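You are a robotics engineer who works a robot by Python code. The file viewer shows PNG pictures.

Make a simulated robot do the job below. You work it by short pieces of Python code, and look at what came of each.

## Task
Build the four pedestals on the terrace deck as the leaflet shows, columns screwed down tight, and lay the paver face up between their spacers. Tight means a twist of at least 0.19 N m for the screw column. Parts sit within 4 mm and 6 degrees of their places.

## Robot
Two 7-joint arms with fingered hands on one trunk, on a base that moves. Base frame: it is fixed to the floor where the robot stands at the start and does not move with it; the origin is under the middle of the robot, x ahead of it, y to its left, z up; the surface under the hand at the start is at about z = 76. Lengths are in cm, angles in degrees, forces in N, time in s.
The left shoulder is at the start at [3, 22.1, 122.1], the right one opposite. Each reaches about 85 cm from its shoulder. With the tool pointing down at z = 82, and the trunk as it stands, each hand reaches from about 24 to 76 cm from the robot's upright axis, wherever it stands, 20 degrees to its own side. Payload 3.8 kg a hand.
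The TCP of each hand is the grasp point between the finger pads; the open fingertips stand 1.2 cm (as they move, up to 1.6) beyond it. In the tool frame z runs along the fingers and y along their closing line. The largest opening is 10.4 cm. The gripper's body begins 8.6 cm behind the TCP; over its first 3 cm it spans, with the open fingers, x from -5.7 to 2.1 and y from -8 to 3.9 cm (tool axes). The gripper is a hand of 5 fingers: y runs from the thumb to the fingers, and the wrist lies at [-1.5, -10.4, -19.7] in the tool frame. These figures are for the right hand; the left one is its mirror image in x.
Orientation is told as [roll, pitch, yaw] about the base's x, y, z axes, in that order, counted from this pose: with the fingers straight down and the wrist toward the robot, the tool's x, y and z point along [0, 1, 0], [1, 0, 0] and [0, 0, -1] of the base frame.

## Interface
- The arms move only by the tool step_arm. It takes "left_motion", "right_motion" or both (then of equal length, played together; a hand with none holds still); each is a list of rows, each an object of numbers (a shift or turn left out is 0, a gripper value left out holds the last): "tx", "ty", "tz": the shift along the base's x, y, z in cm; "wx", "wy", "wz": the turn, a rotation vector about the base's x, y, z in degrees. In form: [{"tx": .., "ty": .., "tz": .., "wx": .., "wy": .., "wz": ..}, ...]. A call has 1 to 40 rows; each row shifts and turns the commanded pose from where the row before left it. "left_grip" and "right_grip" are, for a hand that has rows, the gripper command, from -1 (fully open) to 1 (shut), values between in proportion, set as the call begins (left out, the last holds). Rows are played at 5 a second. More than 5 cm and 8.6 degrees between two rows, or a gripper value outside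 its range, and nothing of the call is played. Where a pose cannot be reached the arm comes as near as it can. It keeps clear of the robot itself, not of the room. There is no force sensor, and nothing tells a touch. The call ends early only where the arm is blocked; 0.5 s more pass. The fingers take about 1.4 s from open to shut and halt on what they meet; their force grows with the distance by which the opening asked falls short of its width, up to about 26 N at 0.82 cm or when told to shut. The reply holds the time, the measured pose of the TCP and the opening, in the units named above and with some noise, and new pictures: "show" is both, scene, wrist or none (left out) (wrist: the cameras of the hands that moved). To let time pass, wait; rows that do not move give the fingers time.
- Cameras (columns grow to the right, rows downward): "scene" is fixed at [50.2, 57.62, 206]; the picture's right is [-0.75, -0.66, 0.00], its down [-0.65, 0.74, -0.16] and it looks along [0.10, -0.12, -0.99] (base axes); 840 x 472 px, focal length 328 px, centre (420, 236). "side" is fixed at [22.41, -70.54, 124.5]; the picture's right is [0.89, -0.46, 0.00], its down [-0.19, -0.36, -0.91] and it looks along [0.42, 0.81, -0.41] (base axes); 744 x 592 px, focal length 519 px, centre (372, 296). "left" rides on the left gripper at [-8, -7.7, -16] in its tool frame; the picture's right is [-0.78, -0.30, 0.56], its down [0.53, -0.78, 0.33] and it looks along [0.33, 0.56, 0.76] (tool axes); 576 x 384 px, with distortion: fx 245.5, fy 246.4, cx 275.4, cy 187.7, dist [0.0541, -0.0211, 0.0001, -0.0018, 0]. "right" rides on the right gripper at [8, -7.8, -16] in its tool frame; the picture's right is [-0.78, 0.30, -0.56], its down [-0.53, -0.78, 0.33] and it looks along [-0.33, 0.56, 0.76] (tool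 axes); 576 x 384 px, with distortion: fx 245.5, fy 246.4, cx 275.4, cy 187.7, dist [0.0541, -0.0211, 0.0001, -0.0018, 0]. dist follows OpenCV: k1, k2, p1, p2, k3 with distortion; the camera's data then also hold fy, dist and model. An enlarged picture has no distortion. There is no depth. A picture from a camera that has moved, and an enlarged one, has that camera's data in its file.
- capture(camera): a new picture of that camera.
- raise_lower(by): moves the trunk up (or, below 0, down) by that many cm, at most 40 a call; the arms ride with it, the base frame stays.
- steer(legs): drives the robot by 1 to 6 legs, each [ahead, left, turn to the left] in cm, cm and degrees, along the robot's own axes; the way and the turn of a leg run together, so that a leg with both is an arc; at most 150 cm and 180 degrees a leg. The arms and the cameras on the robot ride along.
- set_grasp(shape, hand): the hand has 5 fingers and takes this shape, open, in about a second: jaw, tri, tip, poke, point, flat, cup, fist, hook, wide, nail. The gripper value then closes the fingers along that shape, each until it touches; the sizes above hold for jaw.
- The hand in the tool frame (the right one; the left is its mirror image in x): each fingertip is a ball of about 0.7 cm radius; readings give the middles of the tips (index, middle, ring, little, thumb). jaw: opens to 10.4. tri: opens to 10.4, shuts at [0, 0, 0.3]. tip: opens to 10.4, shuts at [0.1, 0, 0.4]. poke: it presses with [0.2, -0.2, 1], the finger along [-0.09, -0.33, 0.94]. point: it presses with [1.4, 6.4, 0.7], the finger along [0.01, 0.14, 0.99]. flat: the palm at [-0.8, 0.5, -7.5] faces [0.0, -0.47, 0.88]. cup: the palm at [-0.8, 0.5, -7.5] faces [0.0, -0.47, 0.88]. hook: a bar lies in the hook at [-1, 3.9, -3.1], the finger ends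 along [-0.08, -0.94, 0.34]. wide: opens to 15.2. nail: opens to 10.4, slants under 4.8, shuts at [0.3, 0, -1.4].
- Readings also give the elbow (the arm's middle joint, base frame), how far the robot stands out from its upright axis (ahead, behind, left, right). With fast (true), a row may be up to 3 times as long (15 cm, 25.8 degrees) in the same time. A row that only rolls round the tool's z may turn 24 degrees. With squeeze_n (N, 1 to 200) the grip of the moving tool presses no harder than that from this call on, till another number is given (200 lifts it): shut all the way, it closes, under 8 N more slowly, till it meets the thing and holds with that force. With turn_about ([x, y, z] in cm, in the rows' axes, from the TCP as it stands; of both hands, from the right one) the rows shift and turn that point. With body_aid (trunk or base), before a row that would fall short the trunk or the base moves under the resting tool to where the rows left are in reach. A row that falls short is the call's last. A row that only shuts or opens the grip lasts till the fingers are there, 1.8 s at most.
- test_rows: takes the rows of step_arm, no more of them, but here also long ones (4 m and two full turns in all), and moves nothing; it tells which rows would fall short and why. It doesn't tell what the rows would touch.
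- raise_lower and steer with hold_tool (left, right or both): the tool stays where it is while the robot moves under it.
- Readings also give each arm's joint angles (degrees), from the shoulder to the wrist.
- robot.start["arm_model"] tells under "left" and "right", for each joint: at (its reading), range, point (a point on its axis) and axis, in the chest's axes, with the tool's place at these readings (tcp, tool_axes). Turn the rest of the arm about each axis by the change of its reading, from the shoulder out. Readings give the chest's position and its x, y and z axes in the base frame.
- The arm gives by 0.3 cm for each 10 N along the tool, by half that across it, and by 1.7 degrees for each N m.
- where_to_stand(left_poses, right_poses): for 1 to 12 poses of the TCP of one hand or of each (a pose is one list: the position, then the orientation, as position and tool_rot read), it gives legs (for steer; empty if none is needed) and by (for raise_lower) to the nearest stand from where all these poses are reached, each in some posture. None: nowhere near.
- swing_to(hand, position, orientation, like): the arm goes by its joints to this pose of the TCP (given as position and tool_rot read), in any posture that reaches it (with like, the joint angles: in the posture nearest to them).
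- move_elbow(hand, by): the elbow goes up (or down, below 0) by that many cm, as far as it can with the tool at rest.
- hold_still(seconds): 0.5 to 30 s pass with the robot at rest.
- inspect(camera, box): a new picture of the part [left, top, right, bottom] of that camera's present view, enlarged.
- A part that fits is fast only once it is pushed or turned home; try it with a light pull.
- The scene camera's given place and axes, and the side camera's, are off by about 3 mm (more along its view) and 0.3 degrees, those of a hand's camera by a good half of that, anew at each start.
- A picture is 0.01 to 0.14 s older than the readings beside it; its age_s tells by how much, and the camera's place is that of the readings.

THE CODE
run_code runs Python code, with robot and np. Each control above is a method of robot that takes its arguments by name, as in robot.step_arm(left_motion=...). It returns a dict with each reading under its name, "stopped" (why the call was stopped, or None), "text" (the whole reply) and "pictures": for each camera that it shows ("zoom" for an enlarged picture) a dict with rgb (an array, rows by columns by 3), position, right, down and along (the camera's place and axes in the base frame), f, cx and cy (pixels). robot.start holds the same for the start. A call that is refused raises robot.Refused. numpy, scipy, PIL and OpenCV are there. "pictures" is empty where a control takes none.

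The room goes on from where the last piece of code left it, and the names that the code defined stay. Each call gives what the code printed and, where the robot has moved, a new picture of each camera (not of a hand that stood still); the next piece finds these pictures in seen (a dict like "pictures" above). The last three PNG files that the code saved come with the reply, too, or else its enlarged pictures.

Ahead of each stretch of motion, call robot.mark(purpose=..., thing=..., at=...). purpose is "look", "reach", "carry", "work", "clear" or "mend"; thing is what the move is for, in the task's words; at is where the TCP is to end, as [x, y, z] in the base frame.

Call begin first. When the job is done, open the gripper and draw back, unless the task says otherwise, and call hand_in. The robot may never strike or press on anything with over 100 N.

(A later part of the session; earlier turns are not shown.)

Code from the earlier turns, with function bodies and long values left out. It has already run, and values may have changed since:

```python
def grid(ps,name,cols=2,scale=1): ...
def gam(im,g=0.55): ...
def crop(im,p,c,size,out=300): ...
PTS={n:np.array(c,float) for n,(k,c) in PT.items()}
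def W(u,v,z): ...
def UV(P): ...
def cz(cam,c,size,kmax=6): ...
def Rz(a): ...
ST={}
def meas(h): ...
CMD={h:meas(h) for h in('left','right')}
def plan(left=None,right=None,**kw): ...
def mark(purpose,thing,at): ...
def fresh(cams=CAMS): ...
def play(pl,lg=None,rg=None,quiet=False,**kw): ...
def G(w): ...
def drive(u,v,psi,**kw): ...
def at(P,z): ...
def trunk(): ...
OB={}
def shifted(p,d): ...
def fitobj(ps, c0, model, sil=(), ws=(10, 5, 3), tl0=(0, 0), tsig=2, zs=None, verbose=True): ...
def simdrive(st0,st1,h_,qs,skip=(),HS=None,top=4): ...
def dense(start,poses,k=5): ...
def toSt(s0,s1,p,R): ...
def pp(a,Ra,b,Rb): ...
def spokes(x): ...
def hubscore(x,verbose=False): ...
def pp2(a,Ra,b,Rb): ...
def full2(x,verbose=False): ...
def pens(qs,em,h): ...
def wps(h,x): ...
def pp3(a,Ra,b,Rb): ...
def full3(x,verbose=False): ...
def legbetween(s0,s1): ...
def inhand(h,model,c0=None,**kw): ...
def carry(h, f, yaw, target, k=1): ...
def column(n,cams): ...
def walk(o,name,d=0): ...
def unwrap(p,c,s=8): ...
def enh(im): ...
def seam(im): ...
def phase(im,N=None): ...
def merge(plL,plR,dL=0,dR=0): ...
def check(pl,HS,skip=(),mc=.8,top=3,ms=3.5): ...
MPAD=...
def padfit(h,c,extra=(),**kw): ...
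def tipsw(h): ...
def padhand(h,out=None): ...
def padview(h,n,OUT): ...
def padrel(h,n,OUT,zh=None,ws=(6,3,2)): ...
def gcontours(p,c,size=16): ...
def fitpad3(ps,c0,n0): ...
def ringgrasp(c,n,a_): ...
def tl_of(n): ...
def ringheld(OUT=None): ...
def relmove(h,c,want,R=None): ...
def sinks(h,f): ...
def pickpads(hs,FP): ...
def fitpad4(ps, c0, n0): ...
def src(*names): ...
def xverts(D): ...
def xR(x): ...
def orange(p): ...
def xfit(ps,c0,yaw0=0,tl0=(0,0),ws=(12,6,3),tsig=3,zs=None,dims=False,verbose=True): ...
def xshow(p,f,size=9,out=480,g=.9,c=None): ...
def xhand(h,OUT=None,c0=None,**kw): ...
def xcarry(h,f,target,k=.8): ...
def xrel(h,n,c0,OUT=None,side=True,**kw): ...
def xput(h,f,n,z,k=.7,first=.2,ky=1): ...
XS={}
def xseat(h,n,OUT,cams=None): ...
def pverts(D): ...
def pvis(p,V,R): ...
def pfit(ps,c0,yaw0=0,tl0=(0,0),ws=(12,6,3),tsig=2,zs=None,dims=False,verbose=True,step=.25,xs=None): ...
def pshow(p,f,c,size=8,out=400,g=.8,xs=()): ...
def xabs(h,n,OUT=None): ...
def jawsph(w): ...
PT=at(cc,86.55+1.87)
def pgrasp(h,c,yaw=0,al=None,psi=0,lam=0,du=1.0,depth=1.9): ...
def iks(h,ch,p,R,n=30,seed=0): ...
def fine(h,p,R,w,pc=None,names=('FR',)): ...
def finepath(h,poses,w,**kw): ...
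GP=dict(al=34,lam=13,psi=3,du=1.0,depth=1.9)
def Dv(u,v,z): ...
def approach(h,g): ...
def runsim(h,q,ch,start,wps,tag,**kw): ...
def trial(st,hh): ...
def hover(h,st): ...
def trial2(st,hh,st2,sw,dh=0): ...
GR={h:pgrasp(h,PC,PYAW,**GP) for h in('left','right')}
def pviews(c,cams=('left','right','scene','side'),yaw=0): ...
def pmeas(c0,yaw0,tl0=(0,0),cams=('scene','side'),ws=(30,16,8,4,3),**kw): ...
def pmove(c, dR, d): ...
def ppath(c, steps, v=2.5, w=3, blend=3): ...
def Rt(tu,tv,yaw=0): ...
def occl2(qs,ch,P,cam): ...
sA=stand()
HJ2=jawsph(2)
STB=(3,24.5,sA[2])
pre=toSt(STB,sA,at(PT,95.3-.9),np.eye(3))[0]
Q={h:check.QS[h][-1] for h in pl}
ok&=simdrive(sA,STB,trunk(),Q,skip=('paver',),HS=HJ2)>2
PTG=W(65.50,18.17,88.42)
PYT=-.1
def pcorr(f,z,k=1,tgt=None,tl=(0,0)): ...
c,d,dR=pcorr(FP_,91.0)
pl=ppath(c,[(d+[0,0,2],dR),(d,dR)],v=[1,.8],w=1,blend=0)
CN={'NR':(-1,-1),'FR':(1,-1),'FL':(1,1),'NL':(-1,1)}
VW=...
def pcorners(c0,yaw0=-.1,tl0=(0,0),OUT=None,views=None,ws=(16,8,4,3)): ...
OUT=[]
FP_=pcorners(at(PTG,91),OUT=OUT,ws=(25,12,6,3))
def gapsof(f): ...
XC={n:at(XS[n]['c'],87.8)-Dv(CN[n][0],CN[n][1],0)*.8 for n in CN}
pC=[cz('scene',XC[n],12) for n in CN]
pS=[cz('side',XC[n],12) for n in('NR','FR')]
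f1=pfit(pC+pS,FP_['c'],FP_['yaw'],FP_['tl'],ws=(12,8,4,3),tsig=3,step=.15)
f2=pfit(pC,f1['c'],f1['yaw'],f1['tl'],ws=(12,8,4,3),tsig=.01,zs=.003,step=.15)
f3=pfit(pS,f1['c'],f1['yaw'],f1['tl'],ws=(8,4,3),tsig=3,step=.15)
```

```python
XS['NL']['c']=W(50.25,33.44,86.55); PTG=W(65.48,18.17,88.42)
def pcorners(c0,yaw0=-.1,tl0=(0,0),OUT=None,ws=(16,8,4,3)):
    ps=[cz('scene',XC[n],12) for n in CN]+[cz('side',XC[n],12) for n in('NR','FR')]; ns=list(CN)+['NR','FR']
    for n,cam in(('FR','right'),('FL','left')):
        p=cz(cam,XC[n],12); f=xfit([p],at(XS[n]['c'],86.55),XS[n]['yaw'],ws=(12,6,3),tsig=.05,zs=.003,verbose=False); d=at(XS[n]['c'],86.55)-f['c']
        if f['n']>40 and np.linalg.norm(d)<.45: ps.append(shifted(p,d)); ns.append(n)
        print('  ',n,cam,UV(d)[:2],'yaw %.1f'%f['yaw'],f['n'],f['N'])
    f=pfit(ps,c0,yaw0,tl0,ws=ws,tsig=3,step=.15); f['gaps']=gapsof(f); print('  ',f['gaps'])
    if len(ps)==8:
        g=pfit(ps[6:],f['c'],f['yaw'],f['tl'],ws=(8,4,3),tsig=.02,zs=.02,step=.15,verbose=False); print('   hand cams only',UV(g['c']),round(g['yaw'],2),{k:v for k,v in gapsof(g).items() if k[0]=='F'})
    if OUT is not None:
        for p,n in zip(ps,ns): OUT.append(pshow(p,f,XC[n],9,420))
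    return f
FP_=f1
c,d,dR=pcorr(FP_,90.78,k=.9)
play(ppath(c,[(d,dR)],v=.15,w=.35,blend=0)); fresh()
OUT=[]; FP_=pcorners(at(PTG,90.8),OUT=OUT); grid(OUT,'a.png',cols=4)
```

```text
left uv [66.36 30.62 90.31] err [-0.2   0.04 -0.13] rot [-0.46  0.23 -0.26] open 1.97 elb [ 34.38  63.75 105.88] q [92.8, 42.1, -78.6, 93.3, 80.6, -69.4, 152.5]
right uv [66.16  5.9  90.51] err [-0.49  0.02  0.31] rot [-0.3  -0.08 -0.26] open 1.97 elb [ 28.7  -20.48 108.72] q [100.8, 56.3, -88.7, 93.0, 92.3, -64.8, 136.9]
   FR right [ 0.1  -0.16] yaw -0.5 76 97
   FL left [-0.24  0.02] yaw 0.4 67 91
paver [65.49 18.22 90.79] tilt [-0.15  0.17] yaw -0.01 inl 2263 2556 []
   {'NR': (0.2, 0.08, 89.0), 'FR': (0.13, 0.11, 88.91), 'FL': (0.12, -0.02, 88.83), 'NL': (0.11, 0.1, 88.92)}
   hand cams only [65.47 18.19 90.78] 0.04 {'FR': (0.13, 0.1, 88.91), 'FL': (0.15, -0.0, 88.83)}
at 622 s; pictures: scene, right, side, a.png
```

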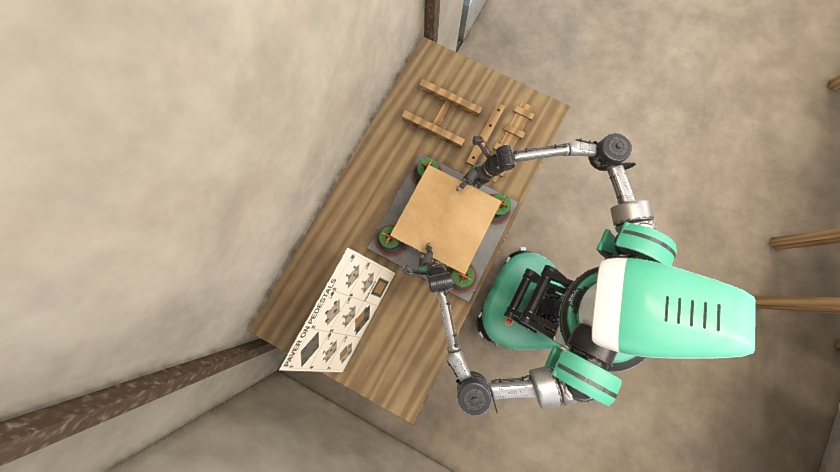

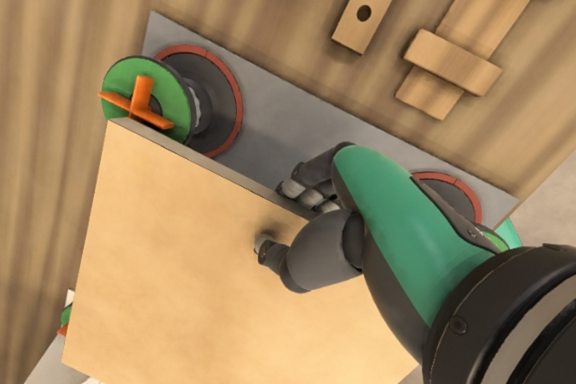

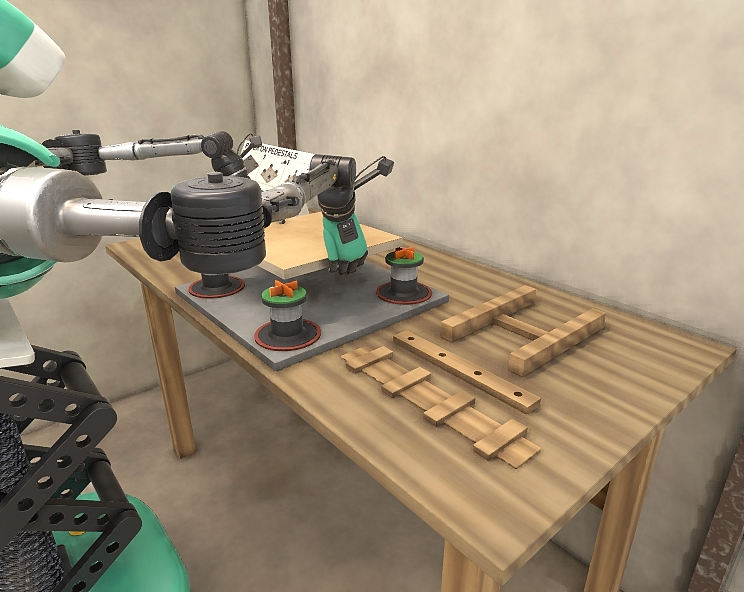

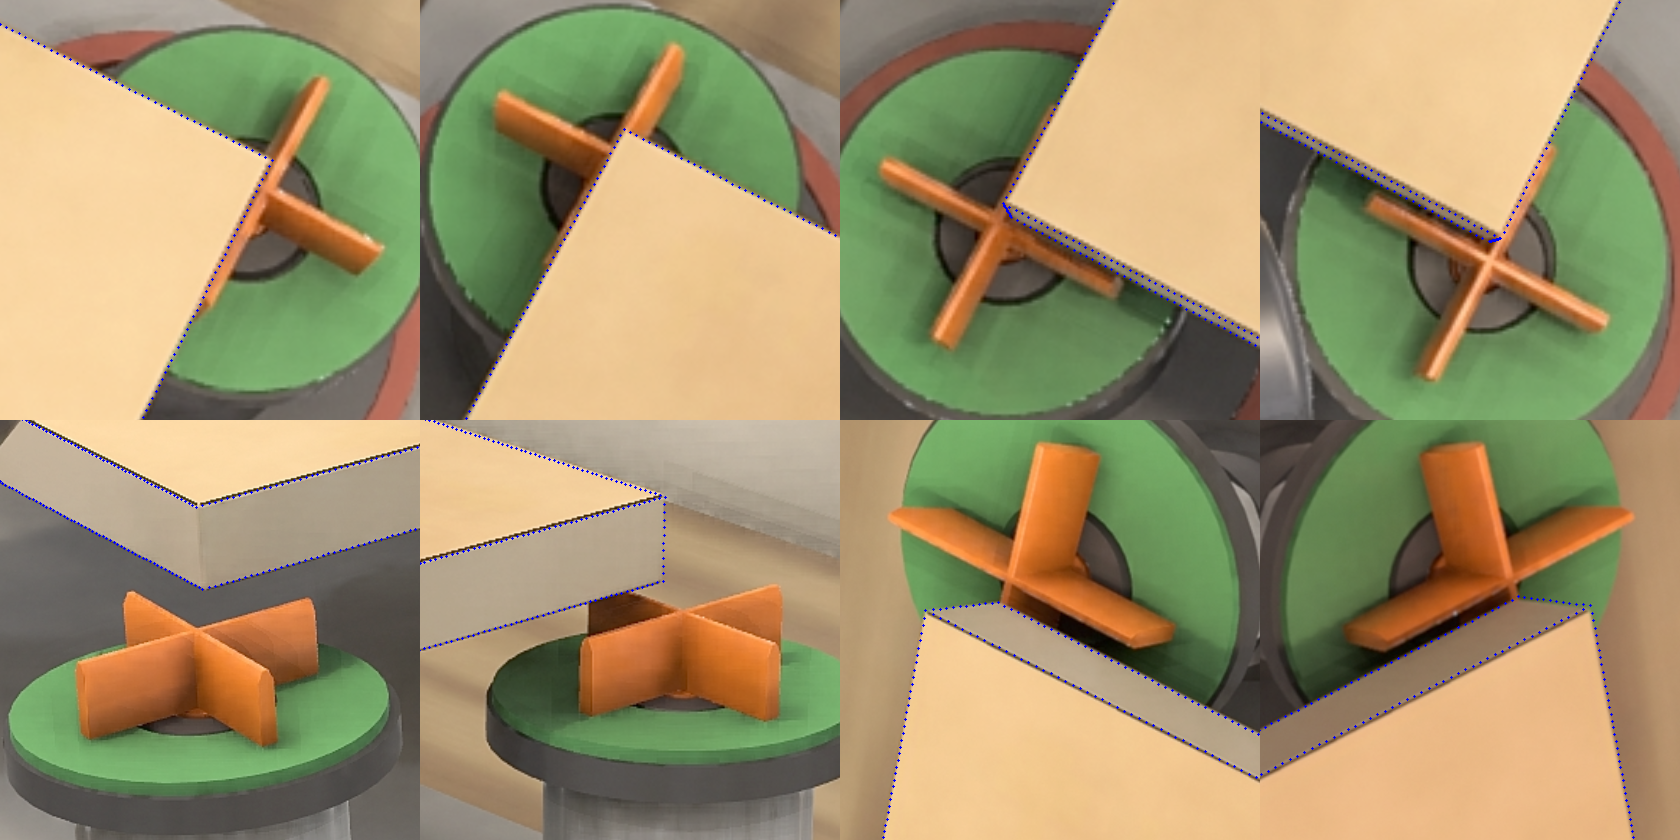

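```python
c,d,dR=pcorr(FP_,90.27,k=.7)
play(ppath(c,[(d,dR)],v=.18,w=.35,blend=0)); fresh()
OUT=[]; FP_=pcorners(at(PTG,90.3),OUT=None)
if min(min(g[:2]) for g in FP_['gaps'].values())>-.07:
    c,d,dR=pcorr(FP_,89.5,k=.5)
    play(ppath(c,[(d,dR)],v=.2,w=.35,blend=0)); fresh()
    FP_=pcorners(at(PTG,89.6),OUT=OUT); grid(OUT,'a.png',cols=4)
```

```text
left uv [66.4  30.49 89.94] err [-0.17 -0.04 -0.01] rot [-0.23 -0.1   0.21] open 1.97 elb [ 33.83  63.85 105.51] q [92.5, 42.2, -78.9, 93.8, 79.5, -68.9, 153.3]
right uv [66.25  5.97 89.95] err [-0.37  0.14  0.29] rot [-0.31  0.05 -0.08] open 1.98 elb [ 28.84 -20.49 108.72] q [100.3, 56.5, -88.8, 93.2, 92.1, -64.2, 136.9]
   FR right [ 0.12 -0.11] yaw -0.6 77 94
   FL left [-0.03 -0.2 ] yaw 0.6 74 95
paver [65.46 18.15 90.31] tilt [-0.14  0.1 ] yaw -0.12 inl 2303 2580 []
   {'NR': (0.14, 0.04, 88.5), 'FR': (0.19, 0.02, 88.44), 'FL': (0.12, 0.08, 88.37), 'NL': (0.11, 0.14, 88.43)}
   hand cams only [65.45 18.13 90.3 ] -0.09 {'FR': (0.19, 0.01, 88.45), 'FL': (0.13, 0.09, 88.37)}
left uv [66.28 30.59 89.09] err [-0.31  0.03 -0.07] rot [-0.29  0.01  0.21] open 1.97 elb [ 33.99  63.81 105.51] q [91.6, 42.1, -79.2, 93.7, 78.9, -68.2, 153.3]
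right uv [66.32  5.87 89.2 ] err [-0.33  0.02  0.36] rot [-0.38  0.1  -0.09] open 1.98 elb [ 28.81 -20.38 108.44] q [99.4, 56.3, -89.0, 93.0, 91.6, -63.3, 136.7]
   FR right [ 0.09 -0.15] yaw -0.1 78 93
   FL left [-0.16 -0.09] yaw 0.2 75 94
paver [65.49 18.16 89.49] tilt [0.05 0.18] yaw -0.00 inl 2196 2590 []
   {'NR': (0.21, 0.03, 87.65), 'FR': (0.13, 0.07, 87.56), 'FL': (0.12, 0.03, 87.59), 'NL': (0.11, 0.15, 87.68)}
   hand cams only [65.45 18.13 89.49] 0.13 {'FR': (0.13, 0.07, 87.57), 'FL': (0.19, 0.03, 87.59)}
at 625 s; pictures: scene, right, left, side, a.png
```

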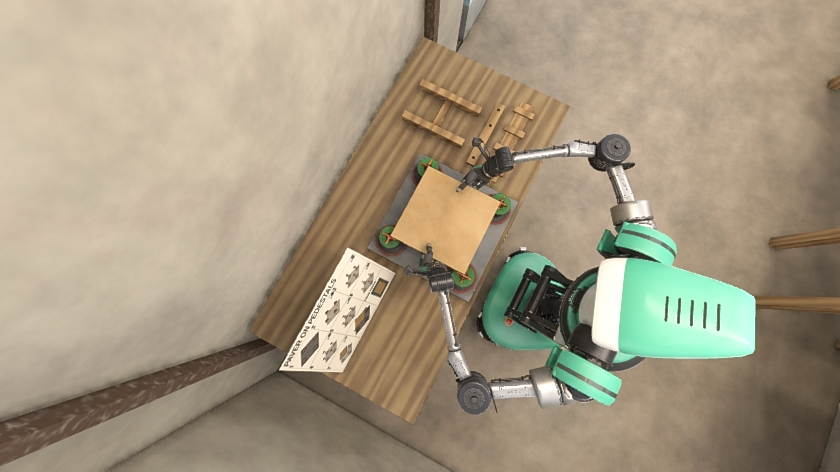

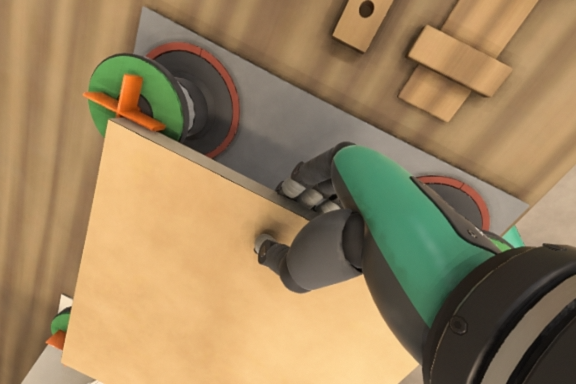

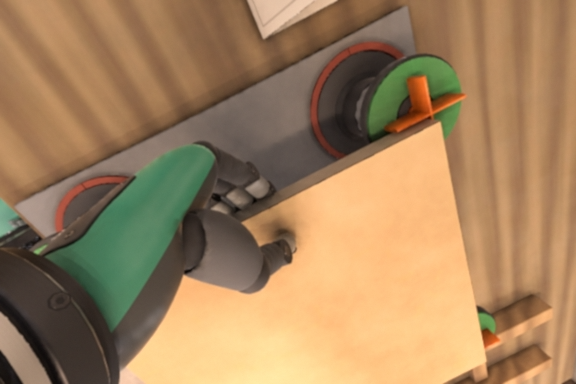

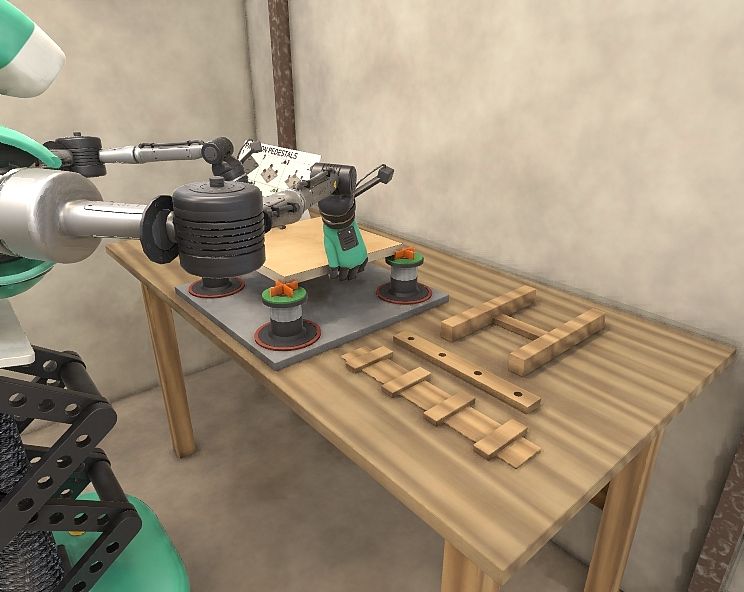

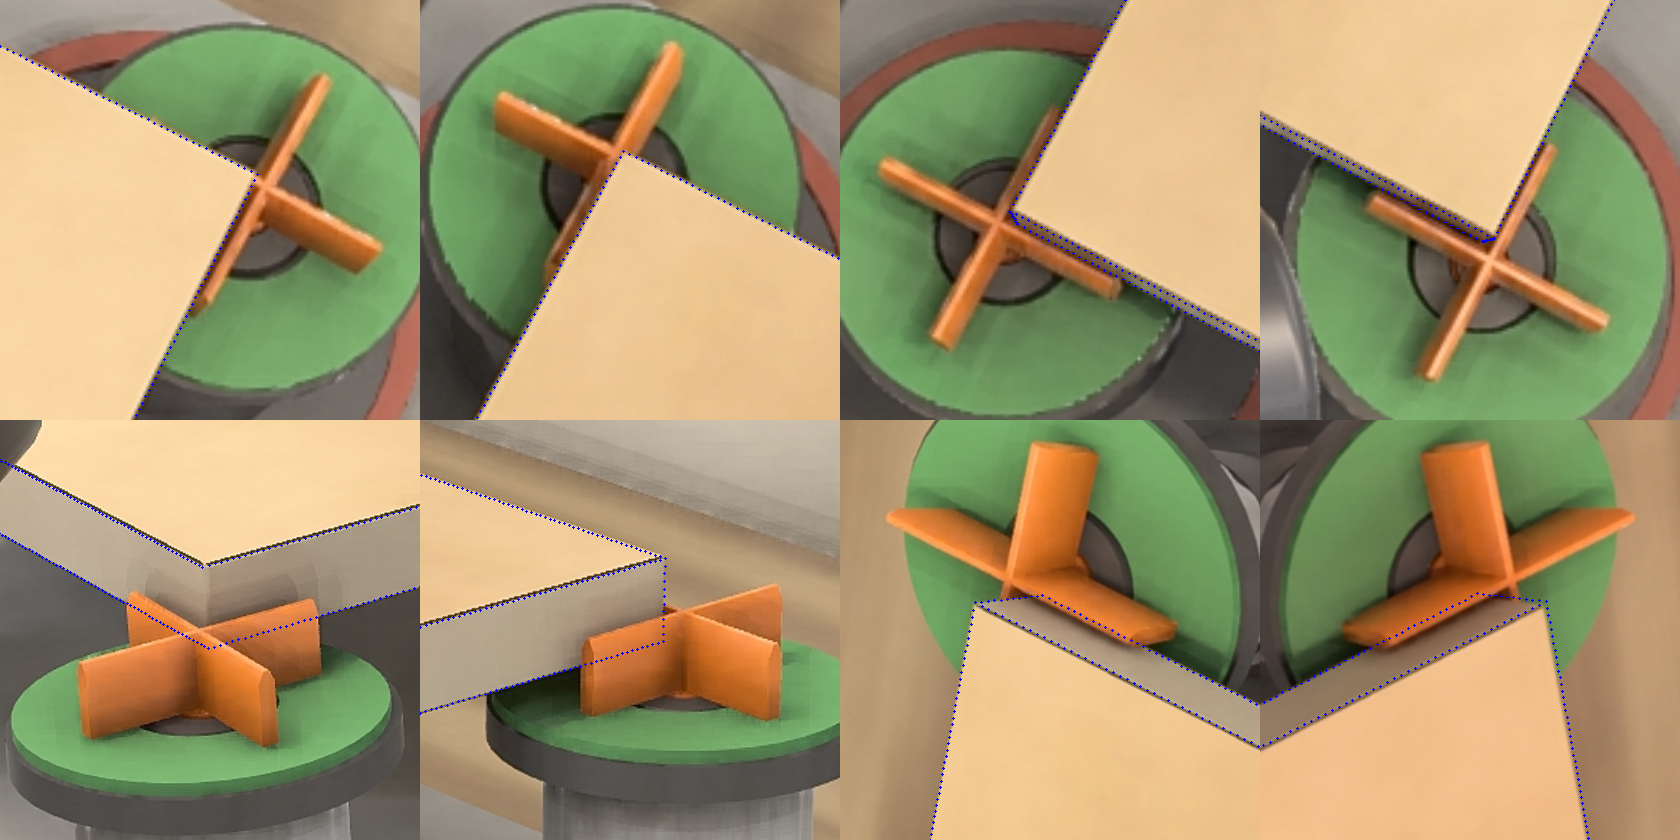

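```python
c=FP_['c']-.93*FP_['ax']
play(ppath(c,[(Dv(0,.02,-1.05),Rt(0,-.1,-.05)),(Dv(0,.02,-1.5),Rt(0,-.1,-.05))],v=[.25,.2],w=.35,blend=0)); fresh()
OUT=[]; FP_=pcorners(at(PTG,88.42),OUT=OUT); grid(OUT,'a.png',cols=4)
for h in GR: print(h,ST[h+'_fingertips'])
```

```text
left uv [66.27 30.63 88.11] err [-0.33  0.05  0.45] rot [-0.26 -0.35  0.12] open 1.98 elb [ 33.85  63.84 105.06] q [90.4, 42.1, -79.5, 93.5, 77.8, -67.0, 153.0]
right uv [66.11  5.77 88.06] err [-0.53 -0.1   0.72] rot [-0.32 -0.2  -0.12] open 1.98 elb [ 28.69 -20.36 107.84] q [98.1, 56.2, -89.2, 92.8, 90.8, -61.8, 136.6]
   FR right [0.23 0.01] yaw -0.1 91 107
   FL left [-0.11 -0.29] yaw -0.0 88 109
paver [65.44 18.17 88.52] tilt [0.14 0.05] yaw 0.03 inl 2224 2646 []
   {'NR': (0.17, 0.04, 86.63), 'FR': (0.17, 0.09, 86.6), 'FL': (0.17, 0.01, 86.67), 'NL': (0.06, 0.14, 86.7)}
   hand cams only [65.39 18.13 88.56] 0.12 {'FR': (0.2, 0.07, 86.65), 'FL': (0.25, 0.02, 86.71)}
left [[-0.52, 2.4, 0.38], [1.23, 1.85, 0.51], [2.79, 1.58, 0.1], [4.2, 2.13, -1.23], [-0.35, -1.03, 0.1]]
right [[0.43, 2.39, 0.42], [-1.18, 1.8, 0.51], [-2.78, 1.62, 0.02], [-4.32, 2.29, -1.18], [0.29, -1.12, 0.1]]
at 626 s; pictures: scene, right, left, side, a.png
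```

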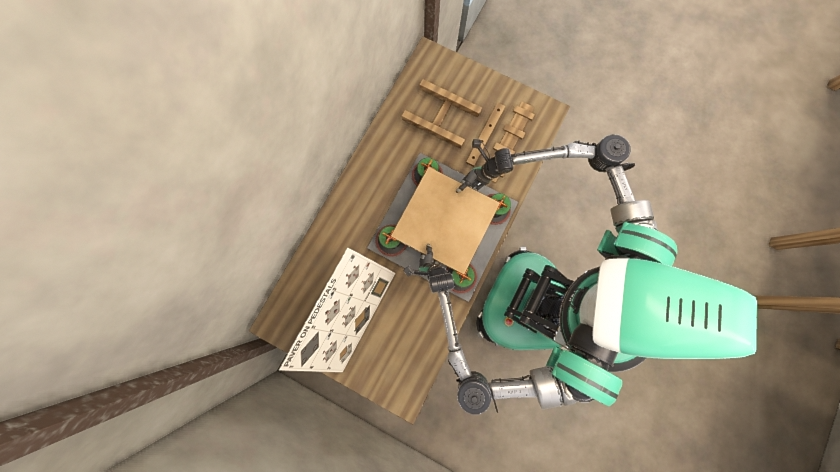

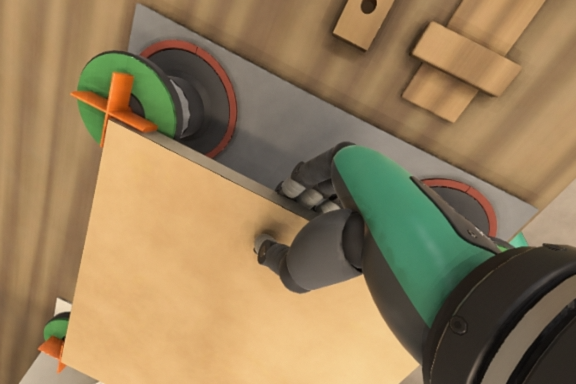

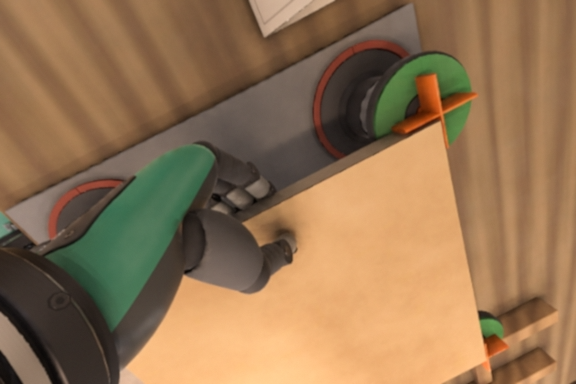

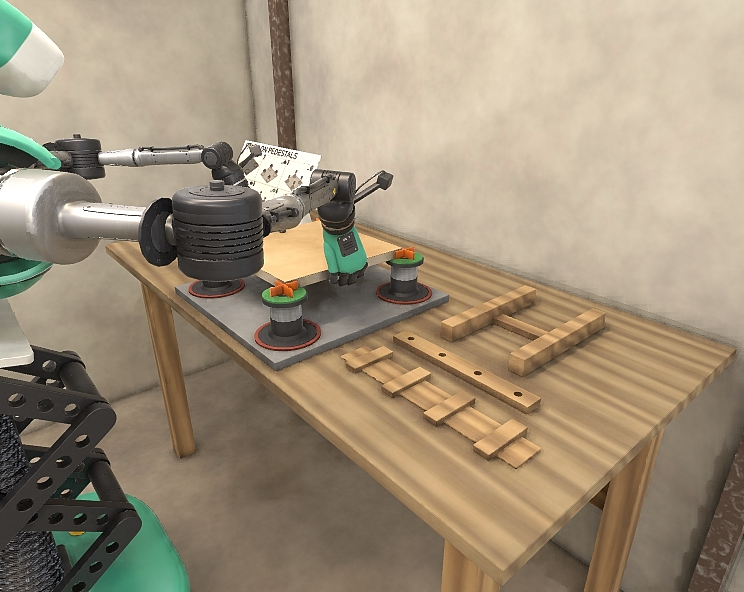

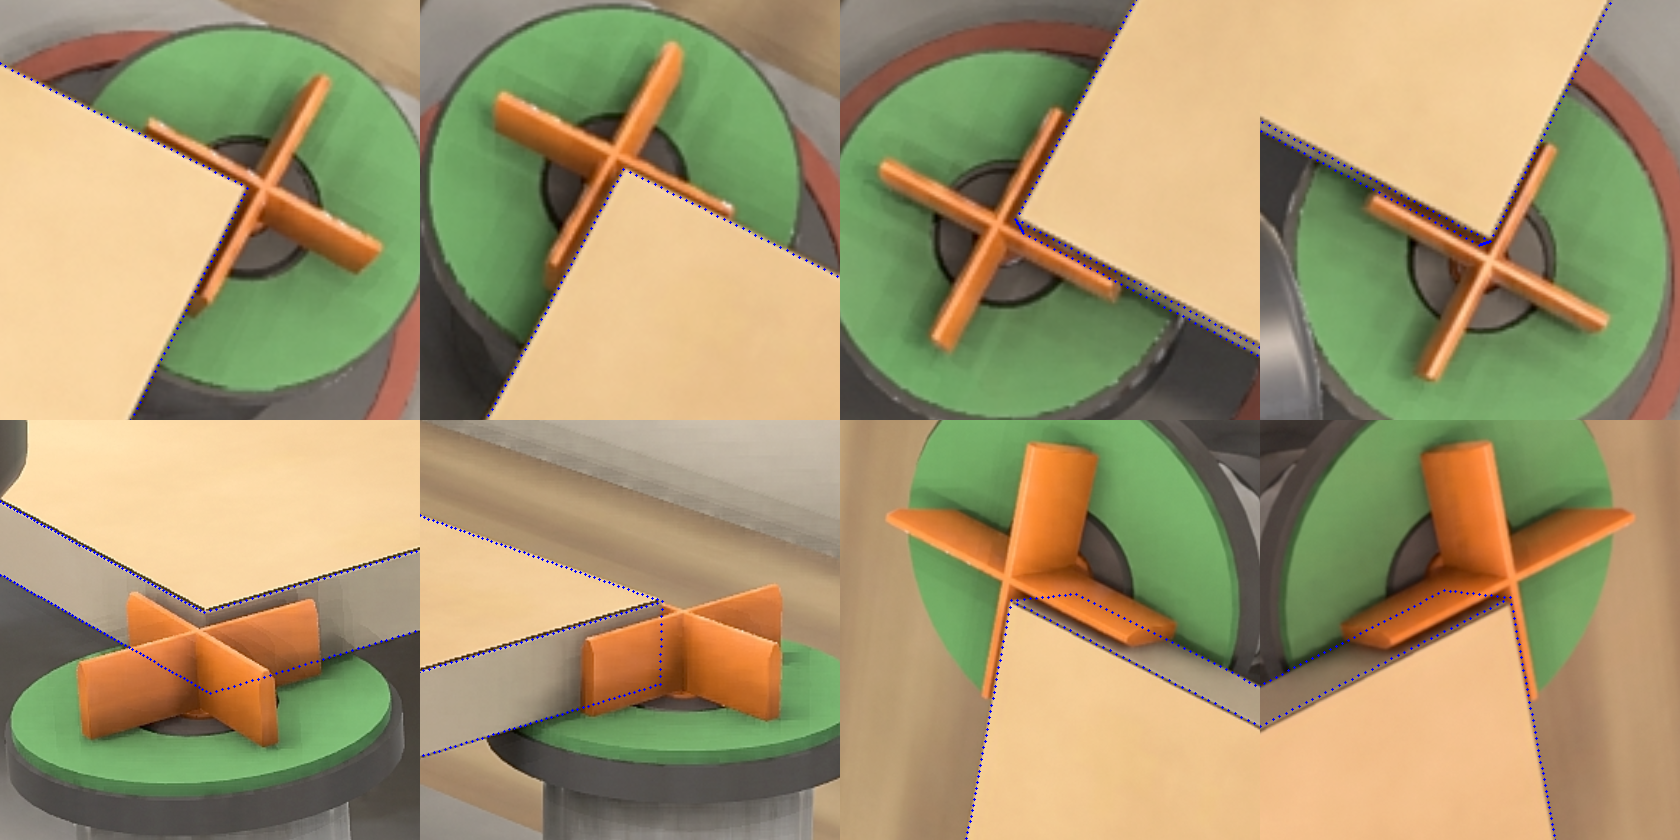

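```python
mark('clear','paver',CMD['right'][0]+Dv(0,-5,0))
pl={h:[(CMD[h][0]-[0,0,z],CMD[h][1]) for z in(.1,.15,.15,.15)] for h in GR}
play(pl,lg=G(5.2),rg=G(5.2)); fresh()
OUT=[]; FP_=pcorners(at(PTG,88.42),OUT=OUT); grid(OUT,'a.png',cols=4)
for h in GR: print(h,[UV(t-FP_['c']) for t in tipsw(h)])
```

```text
left uv [66.38 30.56 87.56] err [-0.22 -0.02  0.05] rot [-0.04 -0.27 -0.05] open 5.18 elb [ 33.9   63.44 104.58] q [89.8, 41.6, -79.7, 92.6, 77.4, -66.5, 152.5]
right uv [66.2   5.91 87.46] err [-0.44  0.04  0.27] rot [ 0.18 -0.18 -0.11] open 5.26 elb [ 28.67 -20.32 107.6 ] q [97.0, 55.8, -89.1, 91.7, 91.0, -60.9, 135.7]
   FR right [ 0.08 -0.01] yaw 0.0 91 106
   FL left [-0.21 -0.21] yaw -0.0 85 107
paver [65.46 18.17 88.48] tilt [0.08 0.05] yaw 0.03 inl 2221 2600 []
   {'NR': (0.19, 0.03, 86.61), 'FR': (0.15, 0.09, 86.58), 'FL': (0.16, 0.01, 86.62), 'NL': (0.07, 0.15, 86.65)}
   hand cams only [65.4  18.13 88.54] 0.07 {'FR': (0.19, 0.05, 86.64), 'FL': (0.22, 0.04, 86.68)}
left [array([ 1.84, 14.08, -3.72]), array([ 0.23, 13.65, -4.14]), array([-1.46, 13.59, -4.48]), array([-3.15, 14.31, -4.38]), array([ 0.64, 10.29,  1.69])]
right [array([  1.76, -13.91,  -3.76]), array([  0.12, -13.53,  -4.18]), array([ -1.54, -13.49,  -4.57]), array([ -3.32, -14.21,  -4.41]), array([  0.53, -10.12,   1.64])]
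at 629 s; pictures: scene, right, left, side, a.png
```

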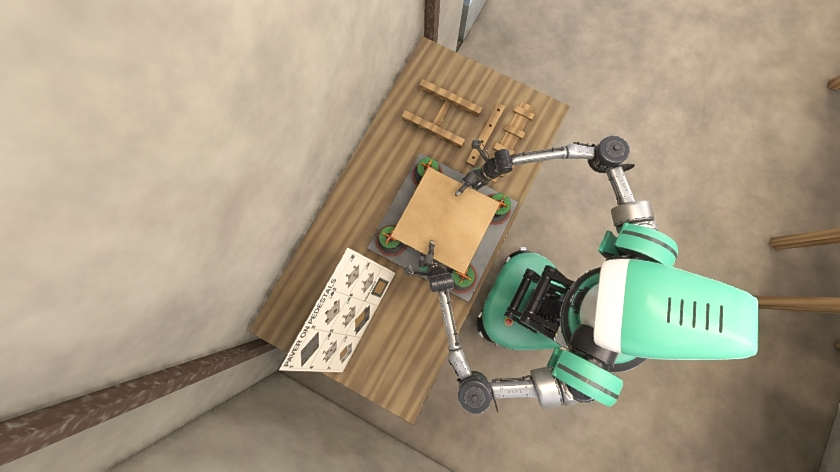

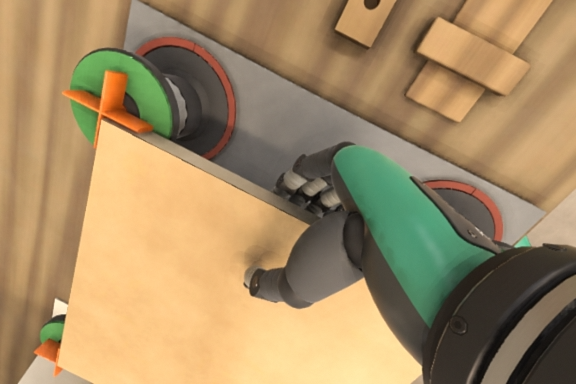

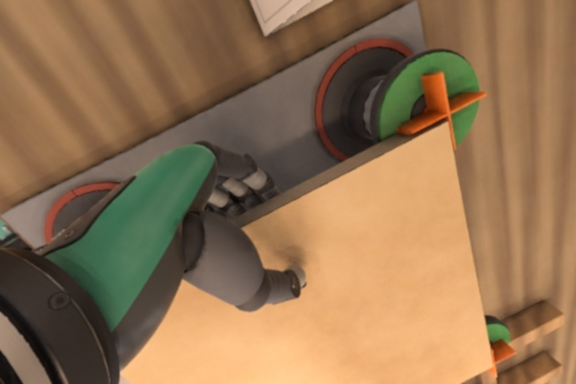

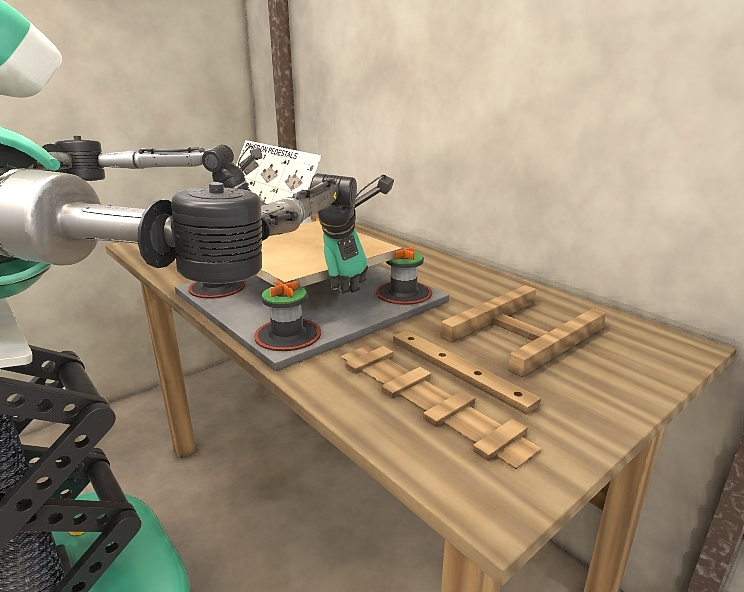

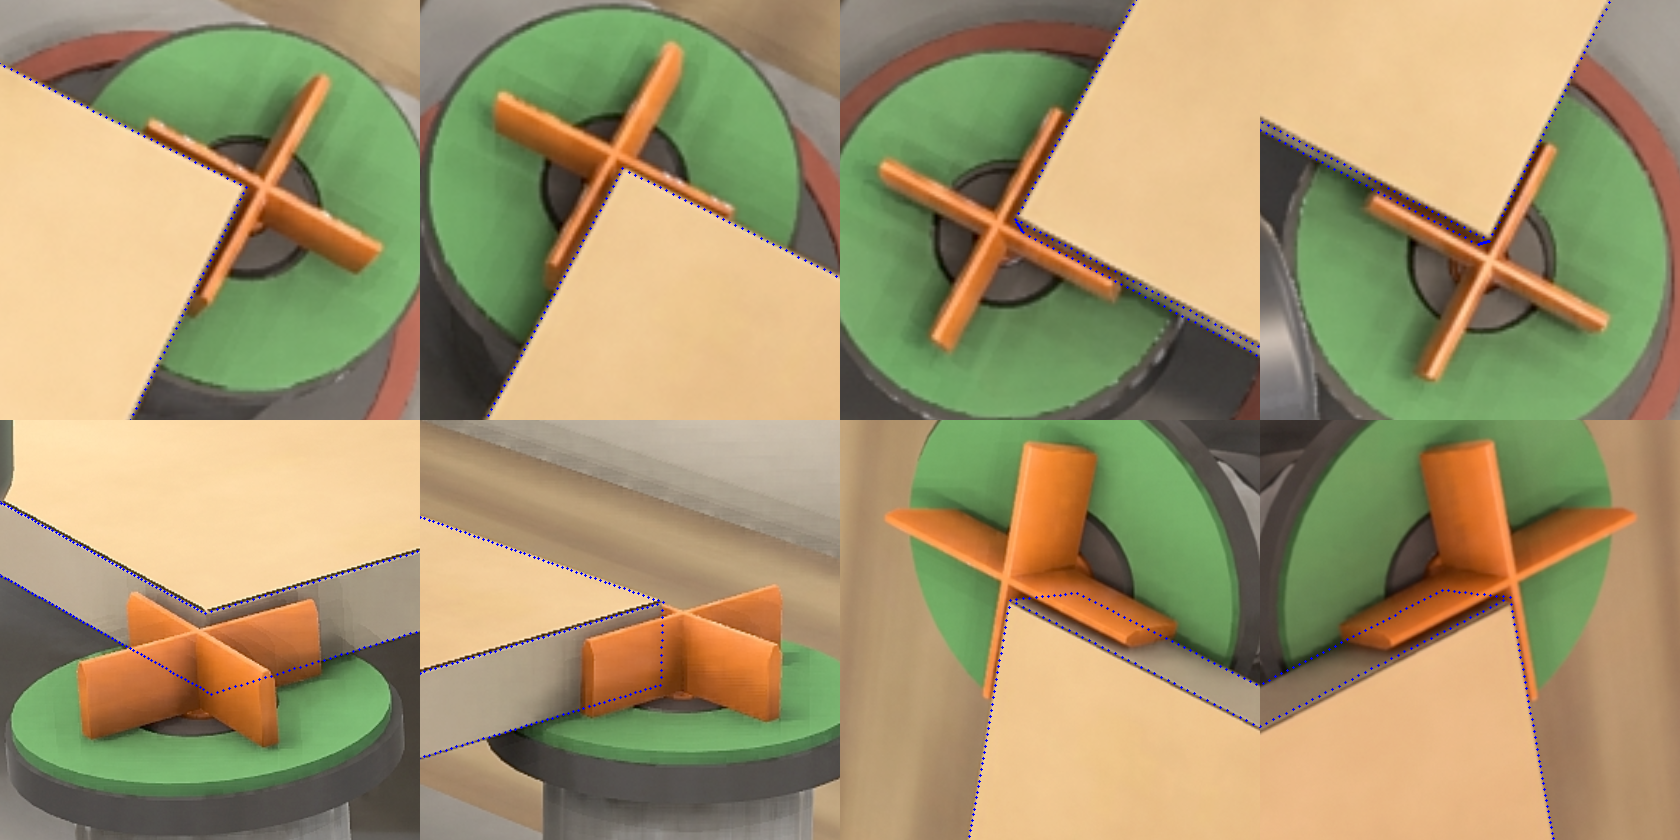

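```python
wp={}
for h in GR:
    s=1 if h=='left' else -1; p0,R=CMD[h]
    wp[h]=[(p0+Dv(0,s*4.6,0),None),(p0+Dv(0,s*5.6,5),None),(p0+Dv(-4,s*8,17),Rz(-s*20)@R)]
pl=plan(**wp,v=[1.5,2.4,3.2],w=6,blend=0)
HJ5=jawsph(5.2); ok=check(pl,HJ5,skip=('paver',),mc=1.5)
for h in GR:
    e=meas(h)[0]-CMD[h][0]; w_=finepath(h,[(p+e,R) for p,R in dense(CMD[h],pl[h],3)],5.2,pc=FP_['c'],names=list(OB)); print(h,w_); ok&=min(v[0] for v in w_.values())>.5
if ok:
    mark('clear','paver',wp['right'][-1][0]); play(pl); grip_done=True; fresh()
    pC=[cz('scene',XC[n],12) for n in CN]; pS=[cz('side',XC[n],12) for n in CN]
    fz=pfit(pC+pS,FP_['c'],FP_['yaw'],ws=(8,4,3),tsig=3,step=.15); print(gapsof(fz))
    OUT=[]
    for n in CN:
        X=at(XS[n]['c'],84); p=cz('side',X,19); OUT.append(crop(gam(p,.75),p,X,18,480))
    for n in CN:
        X=at(XS[n]['c'],84); p=cz('scene',X,20); OUT.append(crop(gam(p,.75),p,X,18,480))
    grid(OUT,'a.png',cols=4)
```

```text
left err 0.0 q [103.  50. -68.  87. 100. -88. 121.] margin 20 j7 el [ 32.  67. 110.] [('NL', (4.7, 58, 0)), ('FL', (8.2, 31, 1)), ('leaf', (10.1, 35, 7))]
right err 0.0 q [110.  59. -79.  78. 108. -89. 103.] margin 25 j6 el [ 27. -21. 112.] [('NR', (4.9, 58, 0)), ('FR', (8.2, 31, 0)), ('deck', (10.3, 46, 0))]
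rows 11 arms apart 17.8 j6max [-66, -61]
left {'slab': (0.94, 11, 8), 'table': (6.92, 27, 8), 'deck': (5.17, 27, 8), 'FR': (24.89, 11, 0), 'FL': (8.48, 12, 3), 'NR': (25.63, 11, 0), 'NL': (4.84, 39, 0)}
right {'slab': (0.83, 11, 0), 'table': (6.82, 27, 0), 'deck': (5.07, 27, 0), 'FR': (8.62, 13, 3), 'FL': (24.8, 11, 0), 'NR': (4.78, 39, 0), 'NL': (25.4, 11, 0)}
left uv [ 62.32  38.43 104.55] err [-0.28 -0.14  0.04] rot [-0.08 -0.14 -0.01] open 5.18 elb [ 31.69  67.44 110.73] q [103.8, 50.9, -69.8, 88.5, 101.2, -87.5, 121.7]
right uv [ 62.24  -2.1  104.49] err [-0.4   0.03  0.3 ] rot [-0.03 -0.25 -0.1 ] open 5.26 elb [ 26.76 -21.63 112.37] q [112.3, 60.1, -81.3, 79.4, 109.5, -88.6, 103.6]
paver [65.47 18.18 88.48] tilt [0.09 0.03] yaw 0.04 inl 3252 3388 []
{'NR': (0.2, 0.04, 86.6), 'FR': (0.13, 0.1, 86.58), 'FL': (0.14, -0.0, 86.63), 'NL': (0.09, 0.15, 86.64)}
at 632 s; pictures: scene, right, left, side, a.png
```

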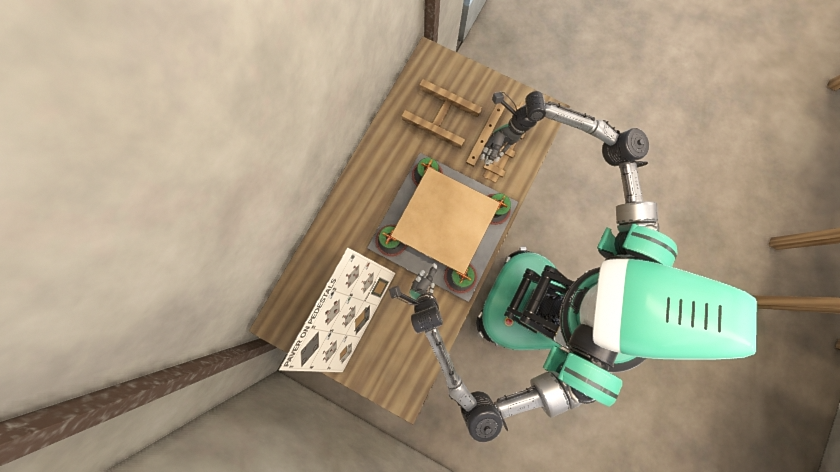

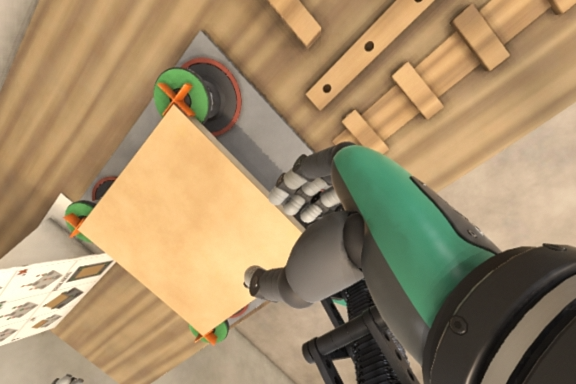

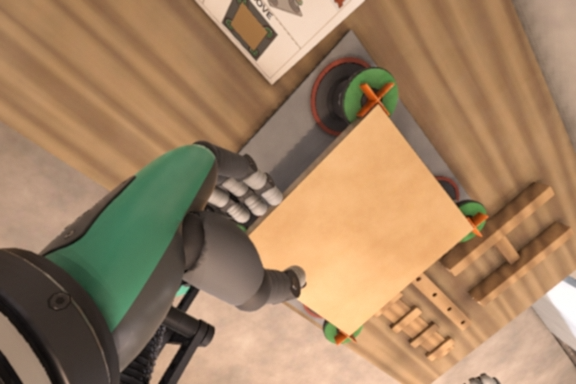

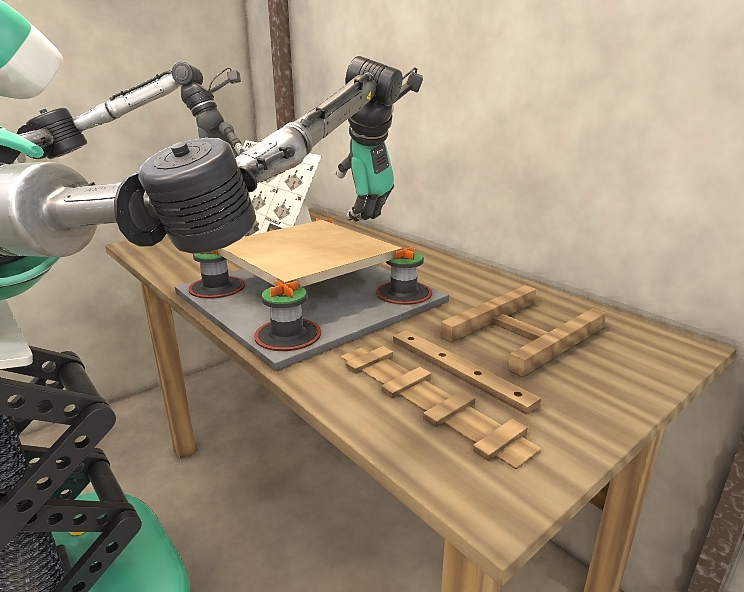

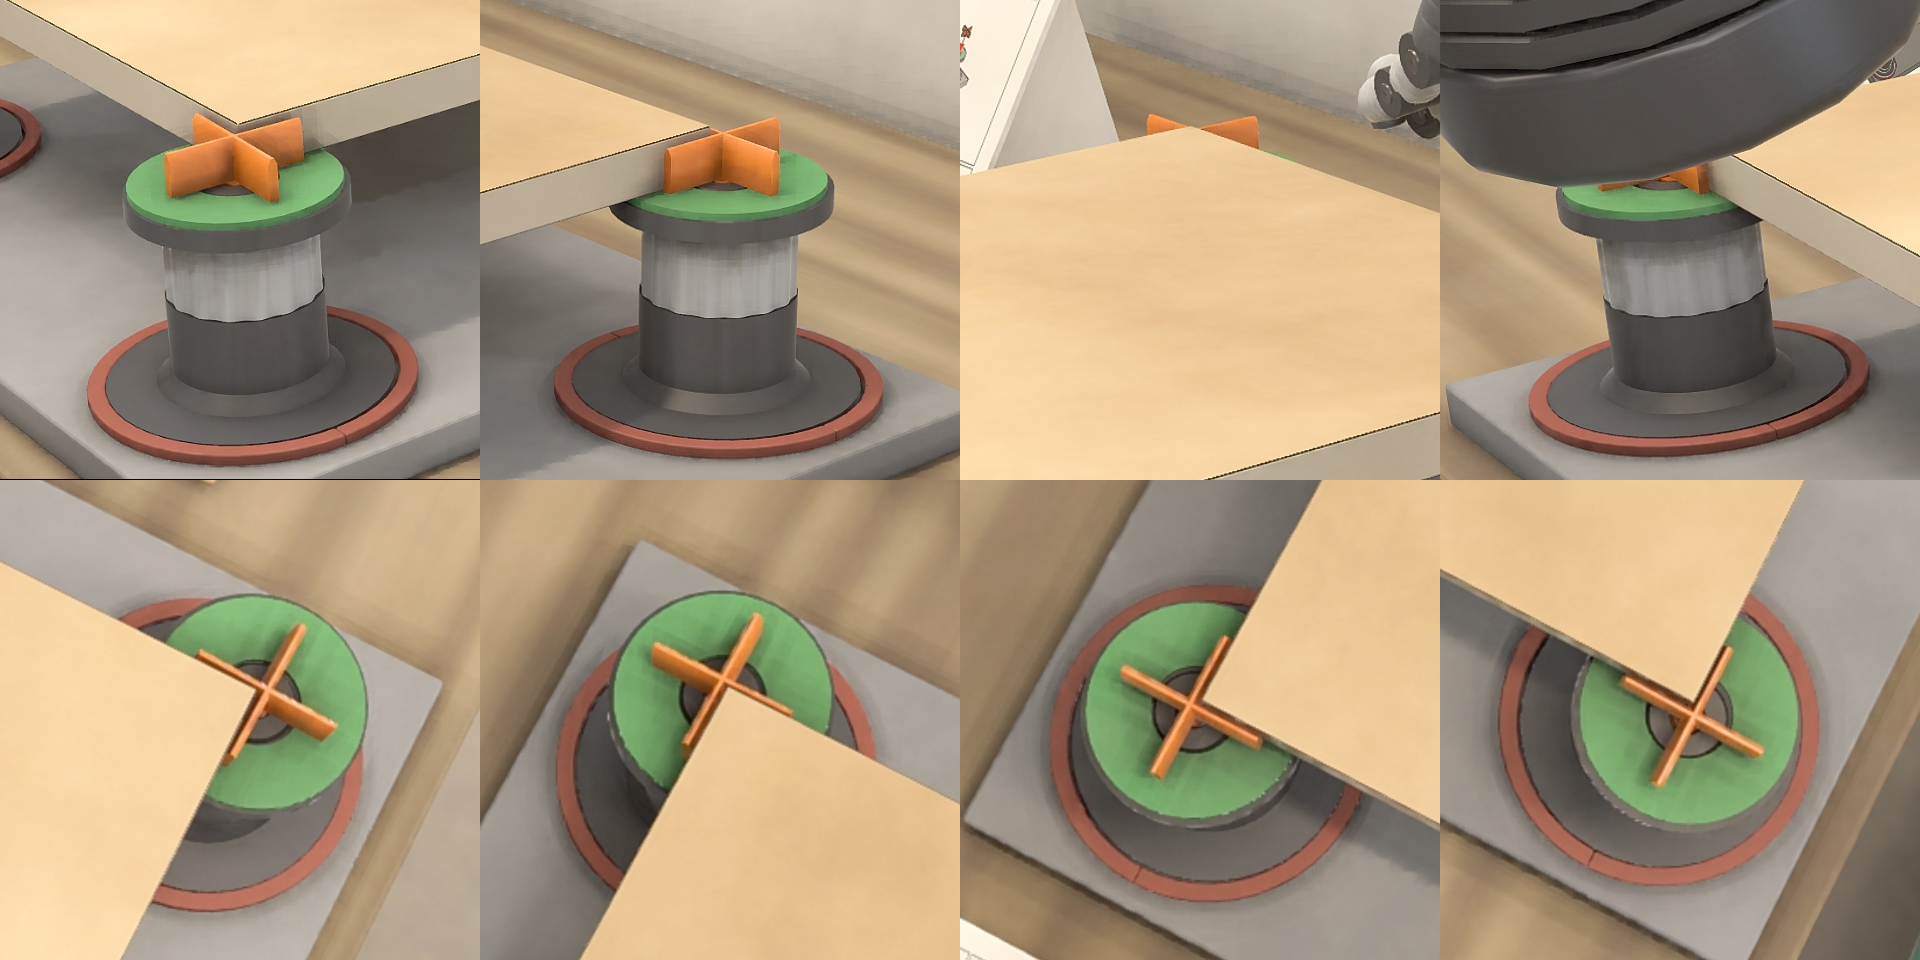

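```python
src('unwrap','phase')
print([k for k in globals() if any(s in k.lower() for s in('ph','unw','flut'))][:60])
X=at(XS['FL']['c'],84); p=cz('left',X,20); OUT=[crop(gam(p,.7),p,X,19,640)]
X=at(XS['FR']['c'],84); p=cz('right',X,20); OUT.append(crop(gam(p,.7),p,X,19,640))
grid(OUT,'a.png')
for n in CN:
    ps=[cz('scene',at(XS[n]['c'],87),12)]
    fp=fitobj(ps,at(XS[n]['c'],86.55),MPAD[:3],ws=(6,3,2),tsig=.05,zs=.003,verbose=False); f=xfit(ps,at(XS[n]['c'],86.55),ws=(6,3,2),tsig=.05,zs=.003,verbose=False)
    print(n,'pad-ring',UV(fp['c']-PTS[n])[:2],'cross-ring',UV(f['c']-PTS[n])[:2],'yaw %.1f'%f['yaw'])
print('paver-rings',UV(fz['c']-np.mean([PTS[n] for n in CN],0))[:2])
```

```text
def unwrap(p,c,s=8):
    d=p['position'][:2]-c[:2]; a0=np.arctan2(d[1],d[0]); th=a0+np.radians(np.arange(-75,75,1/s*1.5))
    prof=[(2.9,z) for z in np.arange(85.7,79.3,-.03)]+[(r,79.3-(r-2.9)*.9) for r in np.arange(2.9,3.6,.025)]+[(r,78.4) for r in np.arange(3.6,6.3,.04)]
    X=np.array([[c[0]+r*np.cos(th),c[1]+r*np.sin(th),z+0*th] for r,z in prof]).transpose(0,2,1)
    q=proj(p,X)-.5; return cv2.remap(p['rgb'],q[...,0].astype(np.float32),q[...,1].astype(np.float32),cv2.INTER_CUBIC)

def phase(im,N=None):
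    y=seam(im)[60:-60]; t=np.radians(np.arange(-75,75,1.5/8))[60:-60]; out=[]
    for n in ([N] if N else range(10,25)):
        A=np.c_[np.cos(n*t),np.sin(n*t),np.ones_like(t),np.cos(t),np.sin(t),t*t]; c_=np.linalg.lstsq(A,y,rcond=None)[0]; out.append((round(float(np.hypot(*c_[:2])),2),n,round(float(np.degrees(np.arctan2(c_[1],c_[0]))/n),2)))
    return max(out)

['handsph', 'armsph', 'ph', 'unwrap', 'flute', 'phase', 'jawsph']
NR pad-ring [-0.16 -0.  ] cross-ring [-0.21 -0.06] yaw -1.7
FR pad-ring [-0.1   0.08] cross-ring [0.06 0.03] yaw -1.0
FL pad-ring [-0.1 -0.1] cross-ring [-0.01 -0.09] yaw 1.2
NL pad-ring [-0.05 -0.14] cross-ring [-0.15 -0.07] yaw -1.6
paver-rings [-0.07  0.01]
at 632 s; pictures: a.png
```

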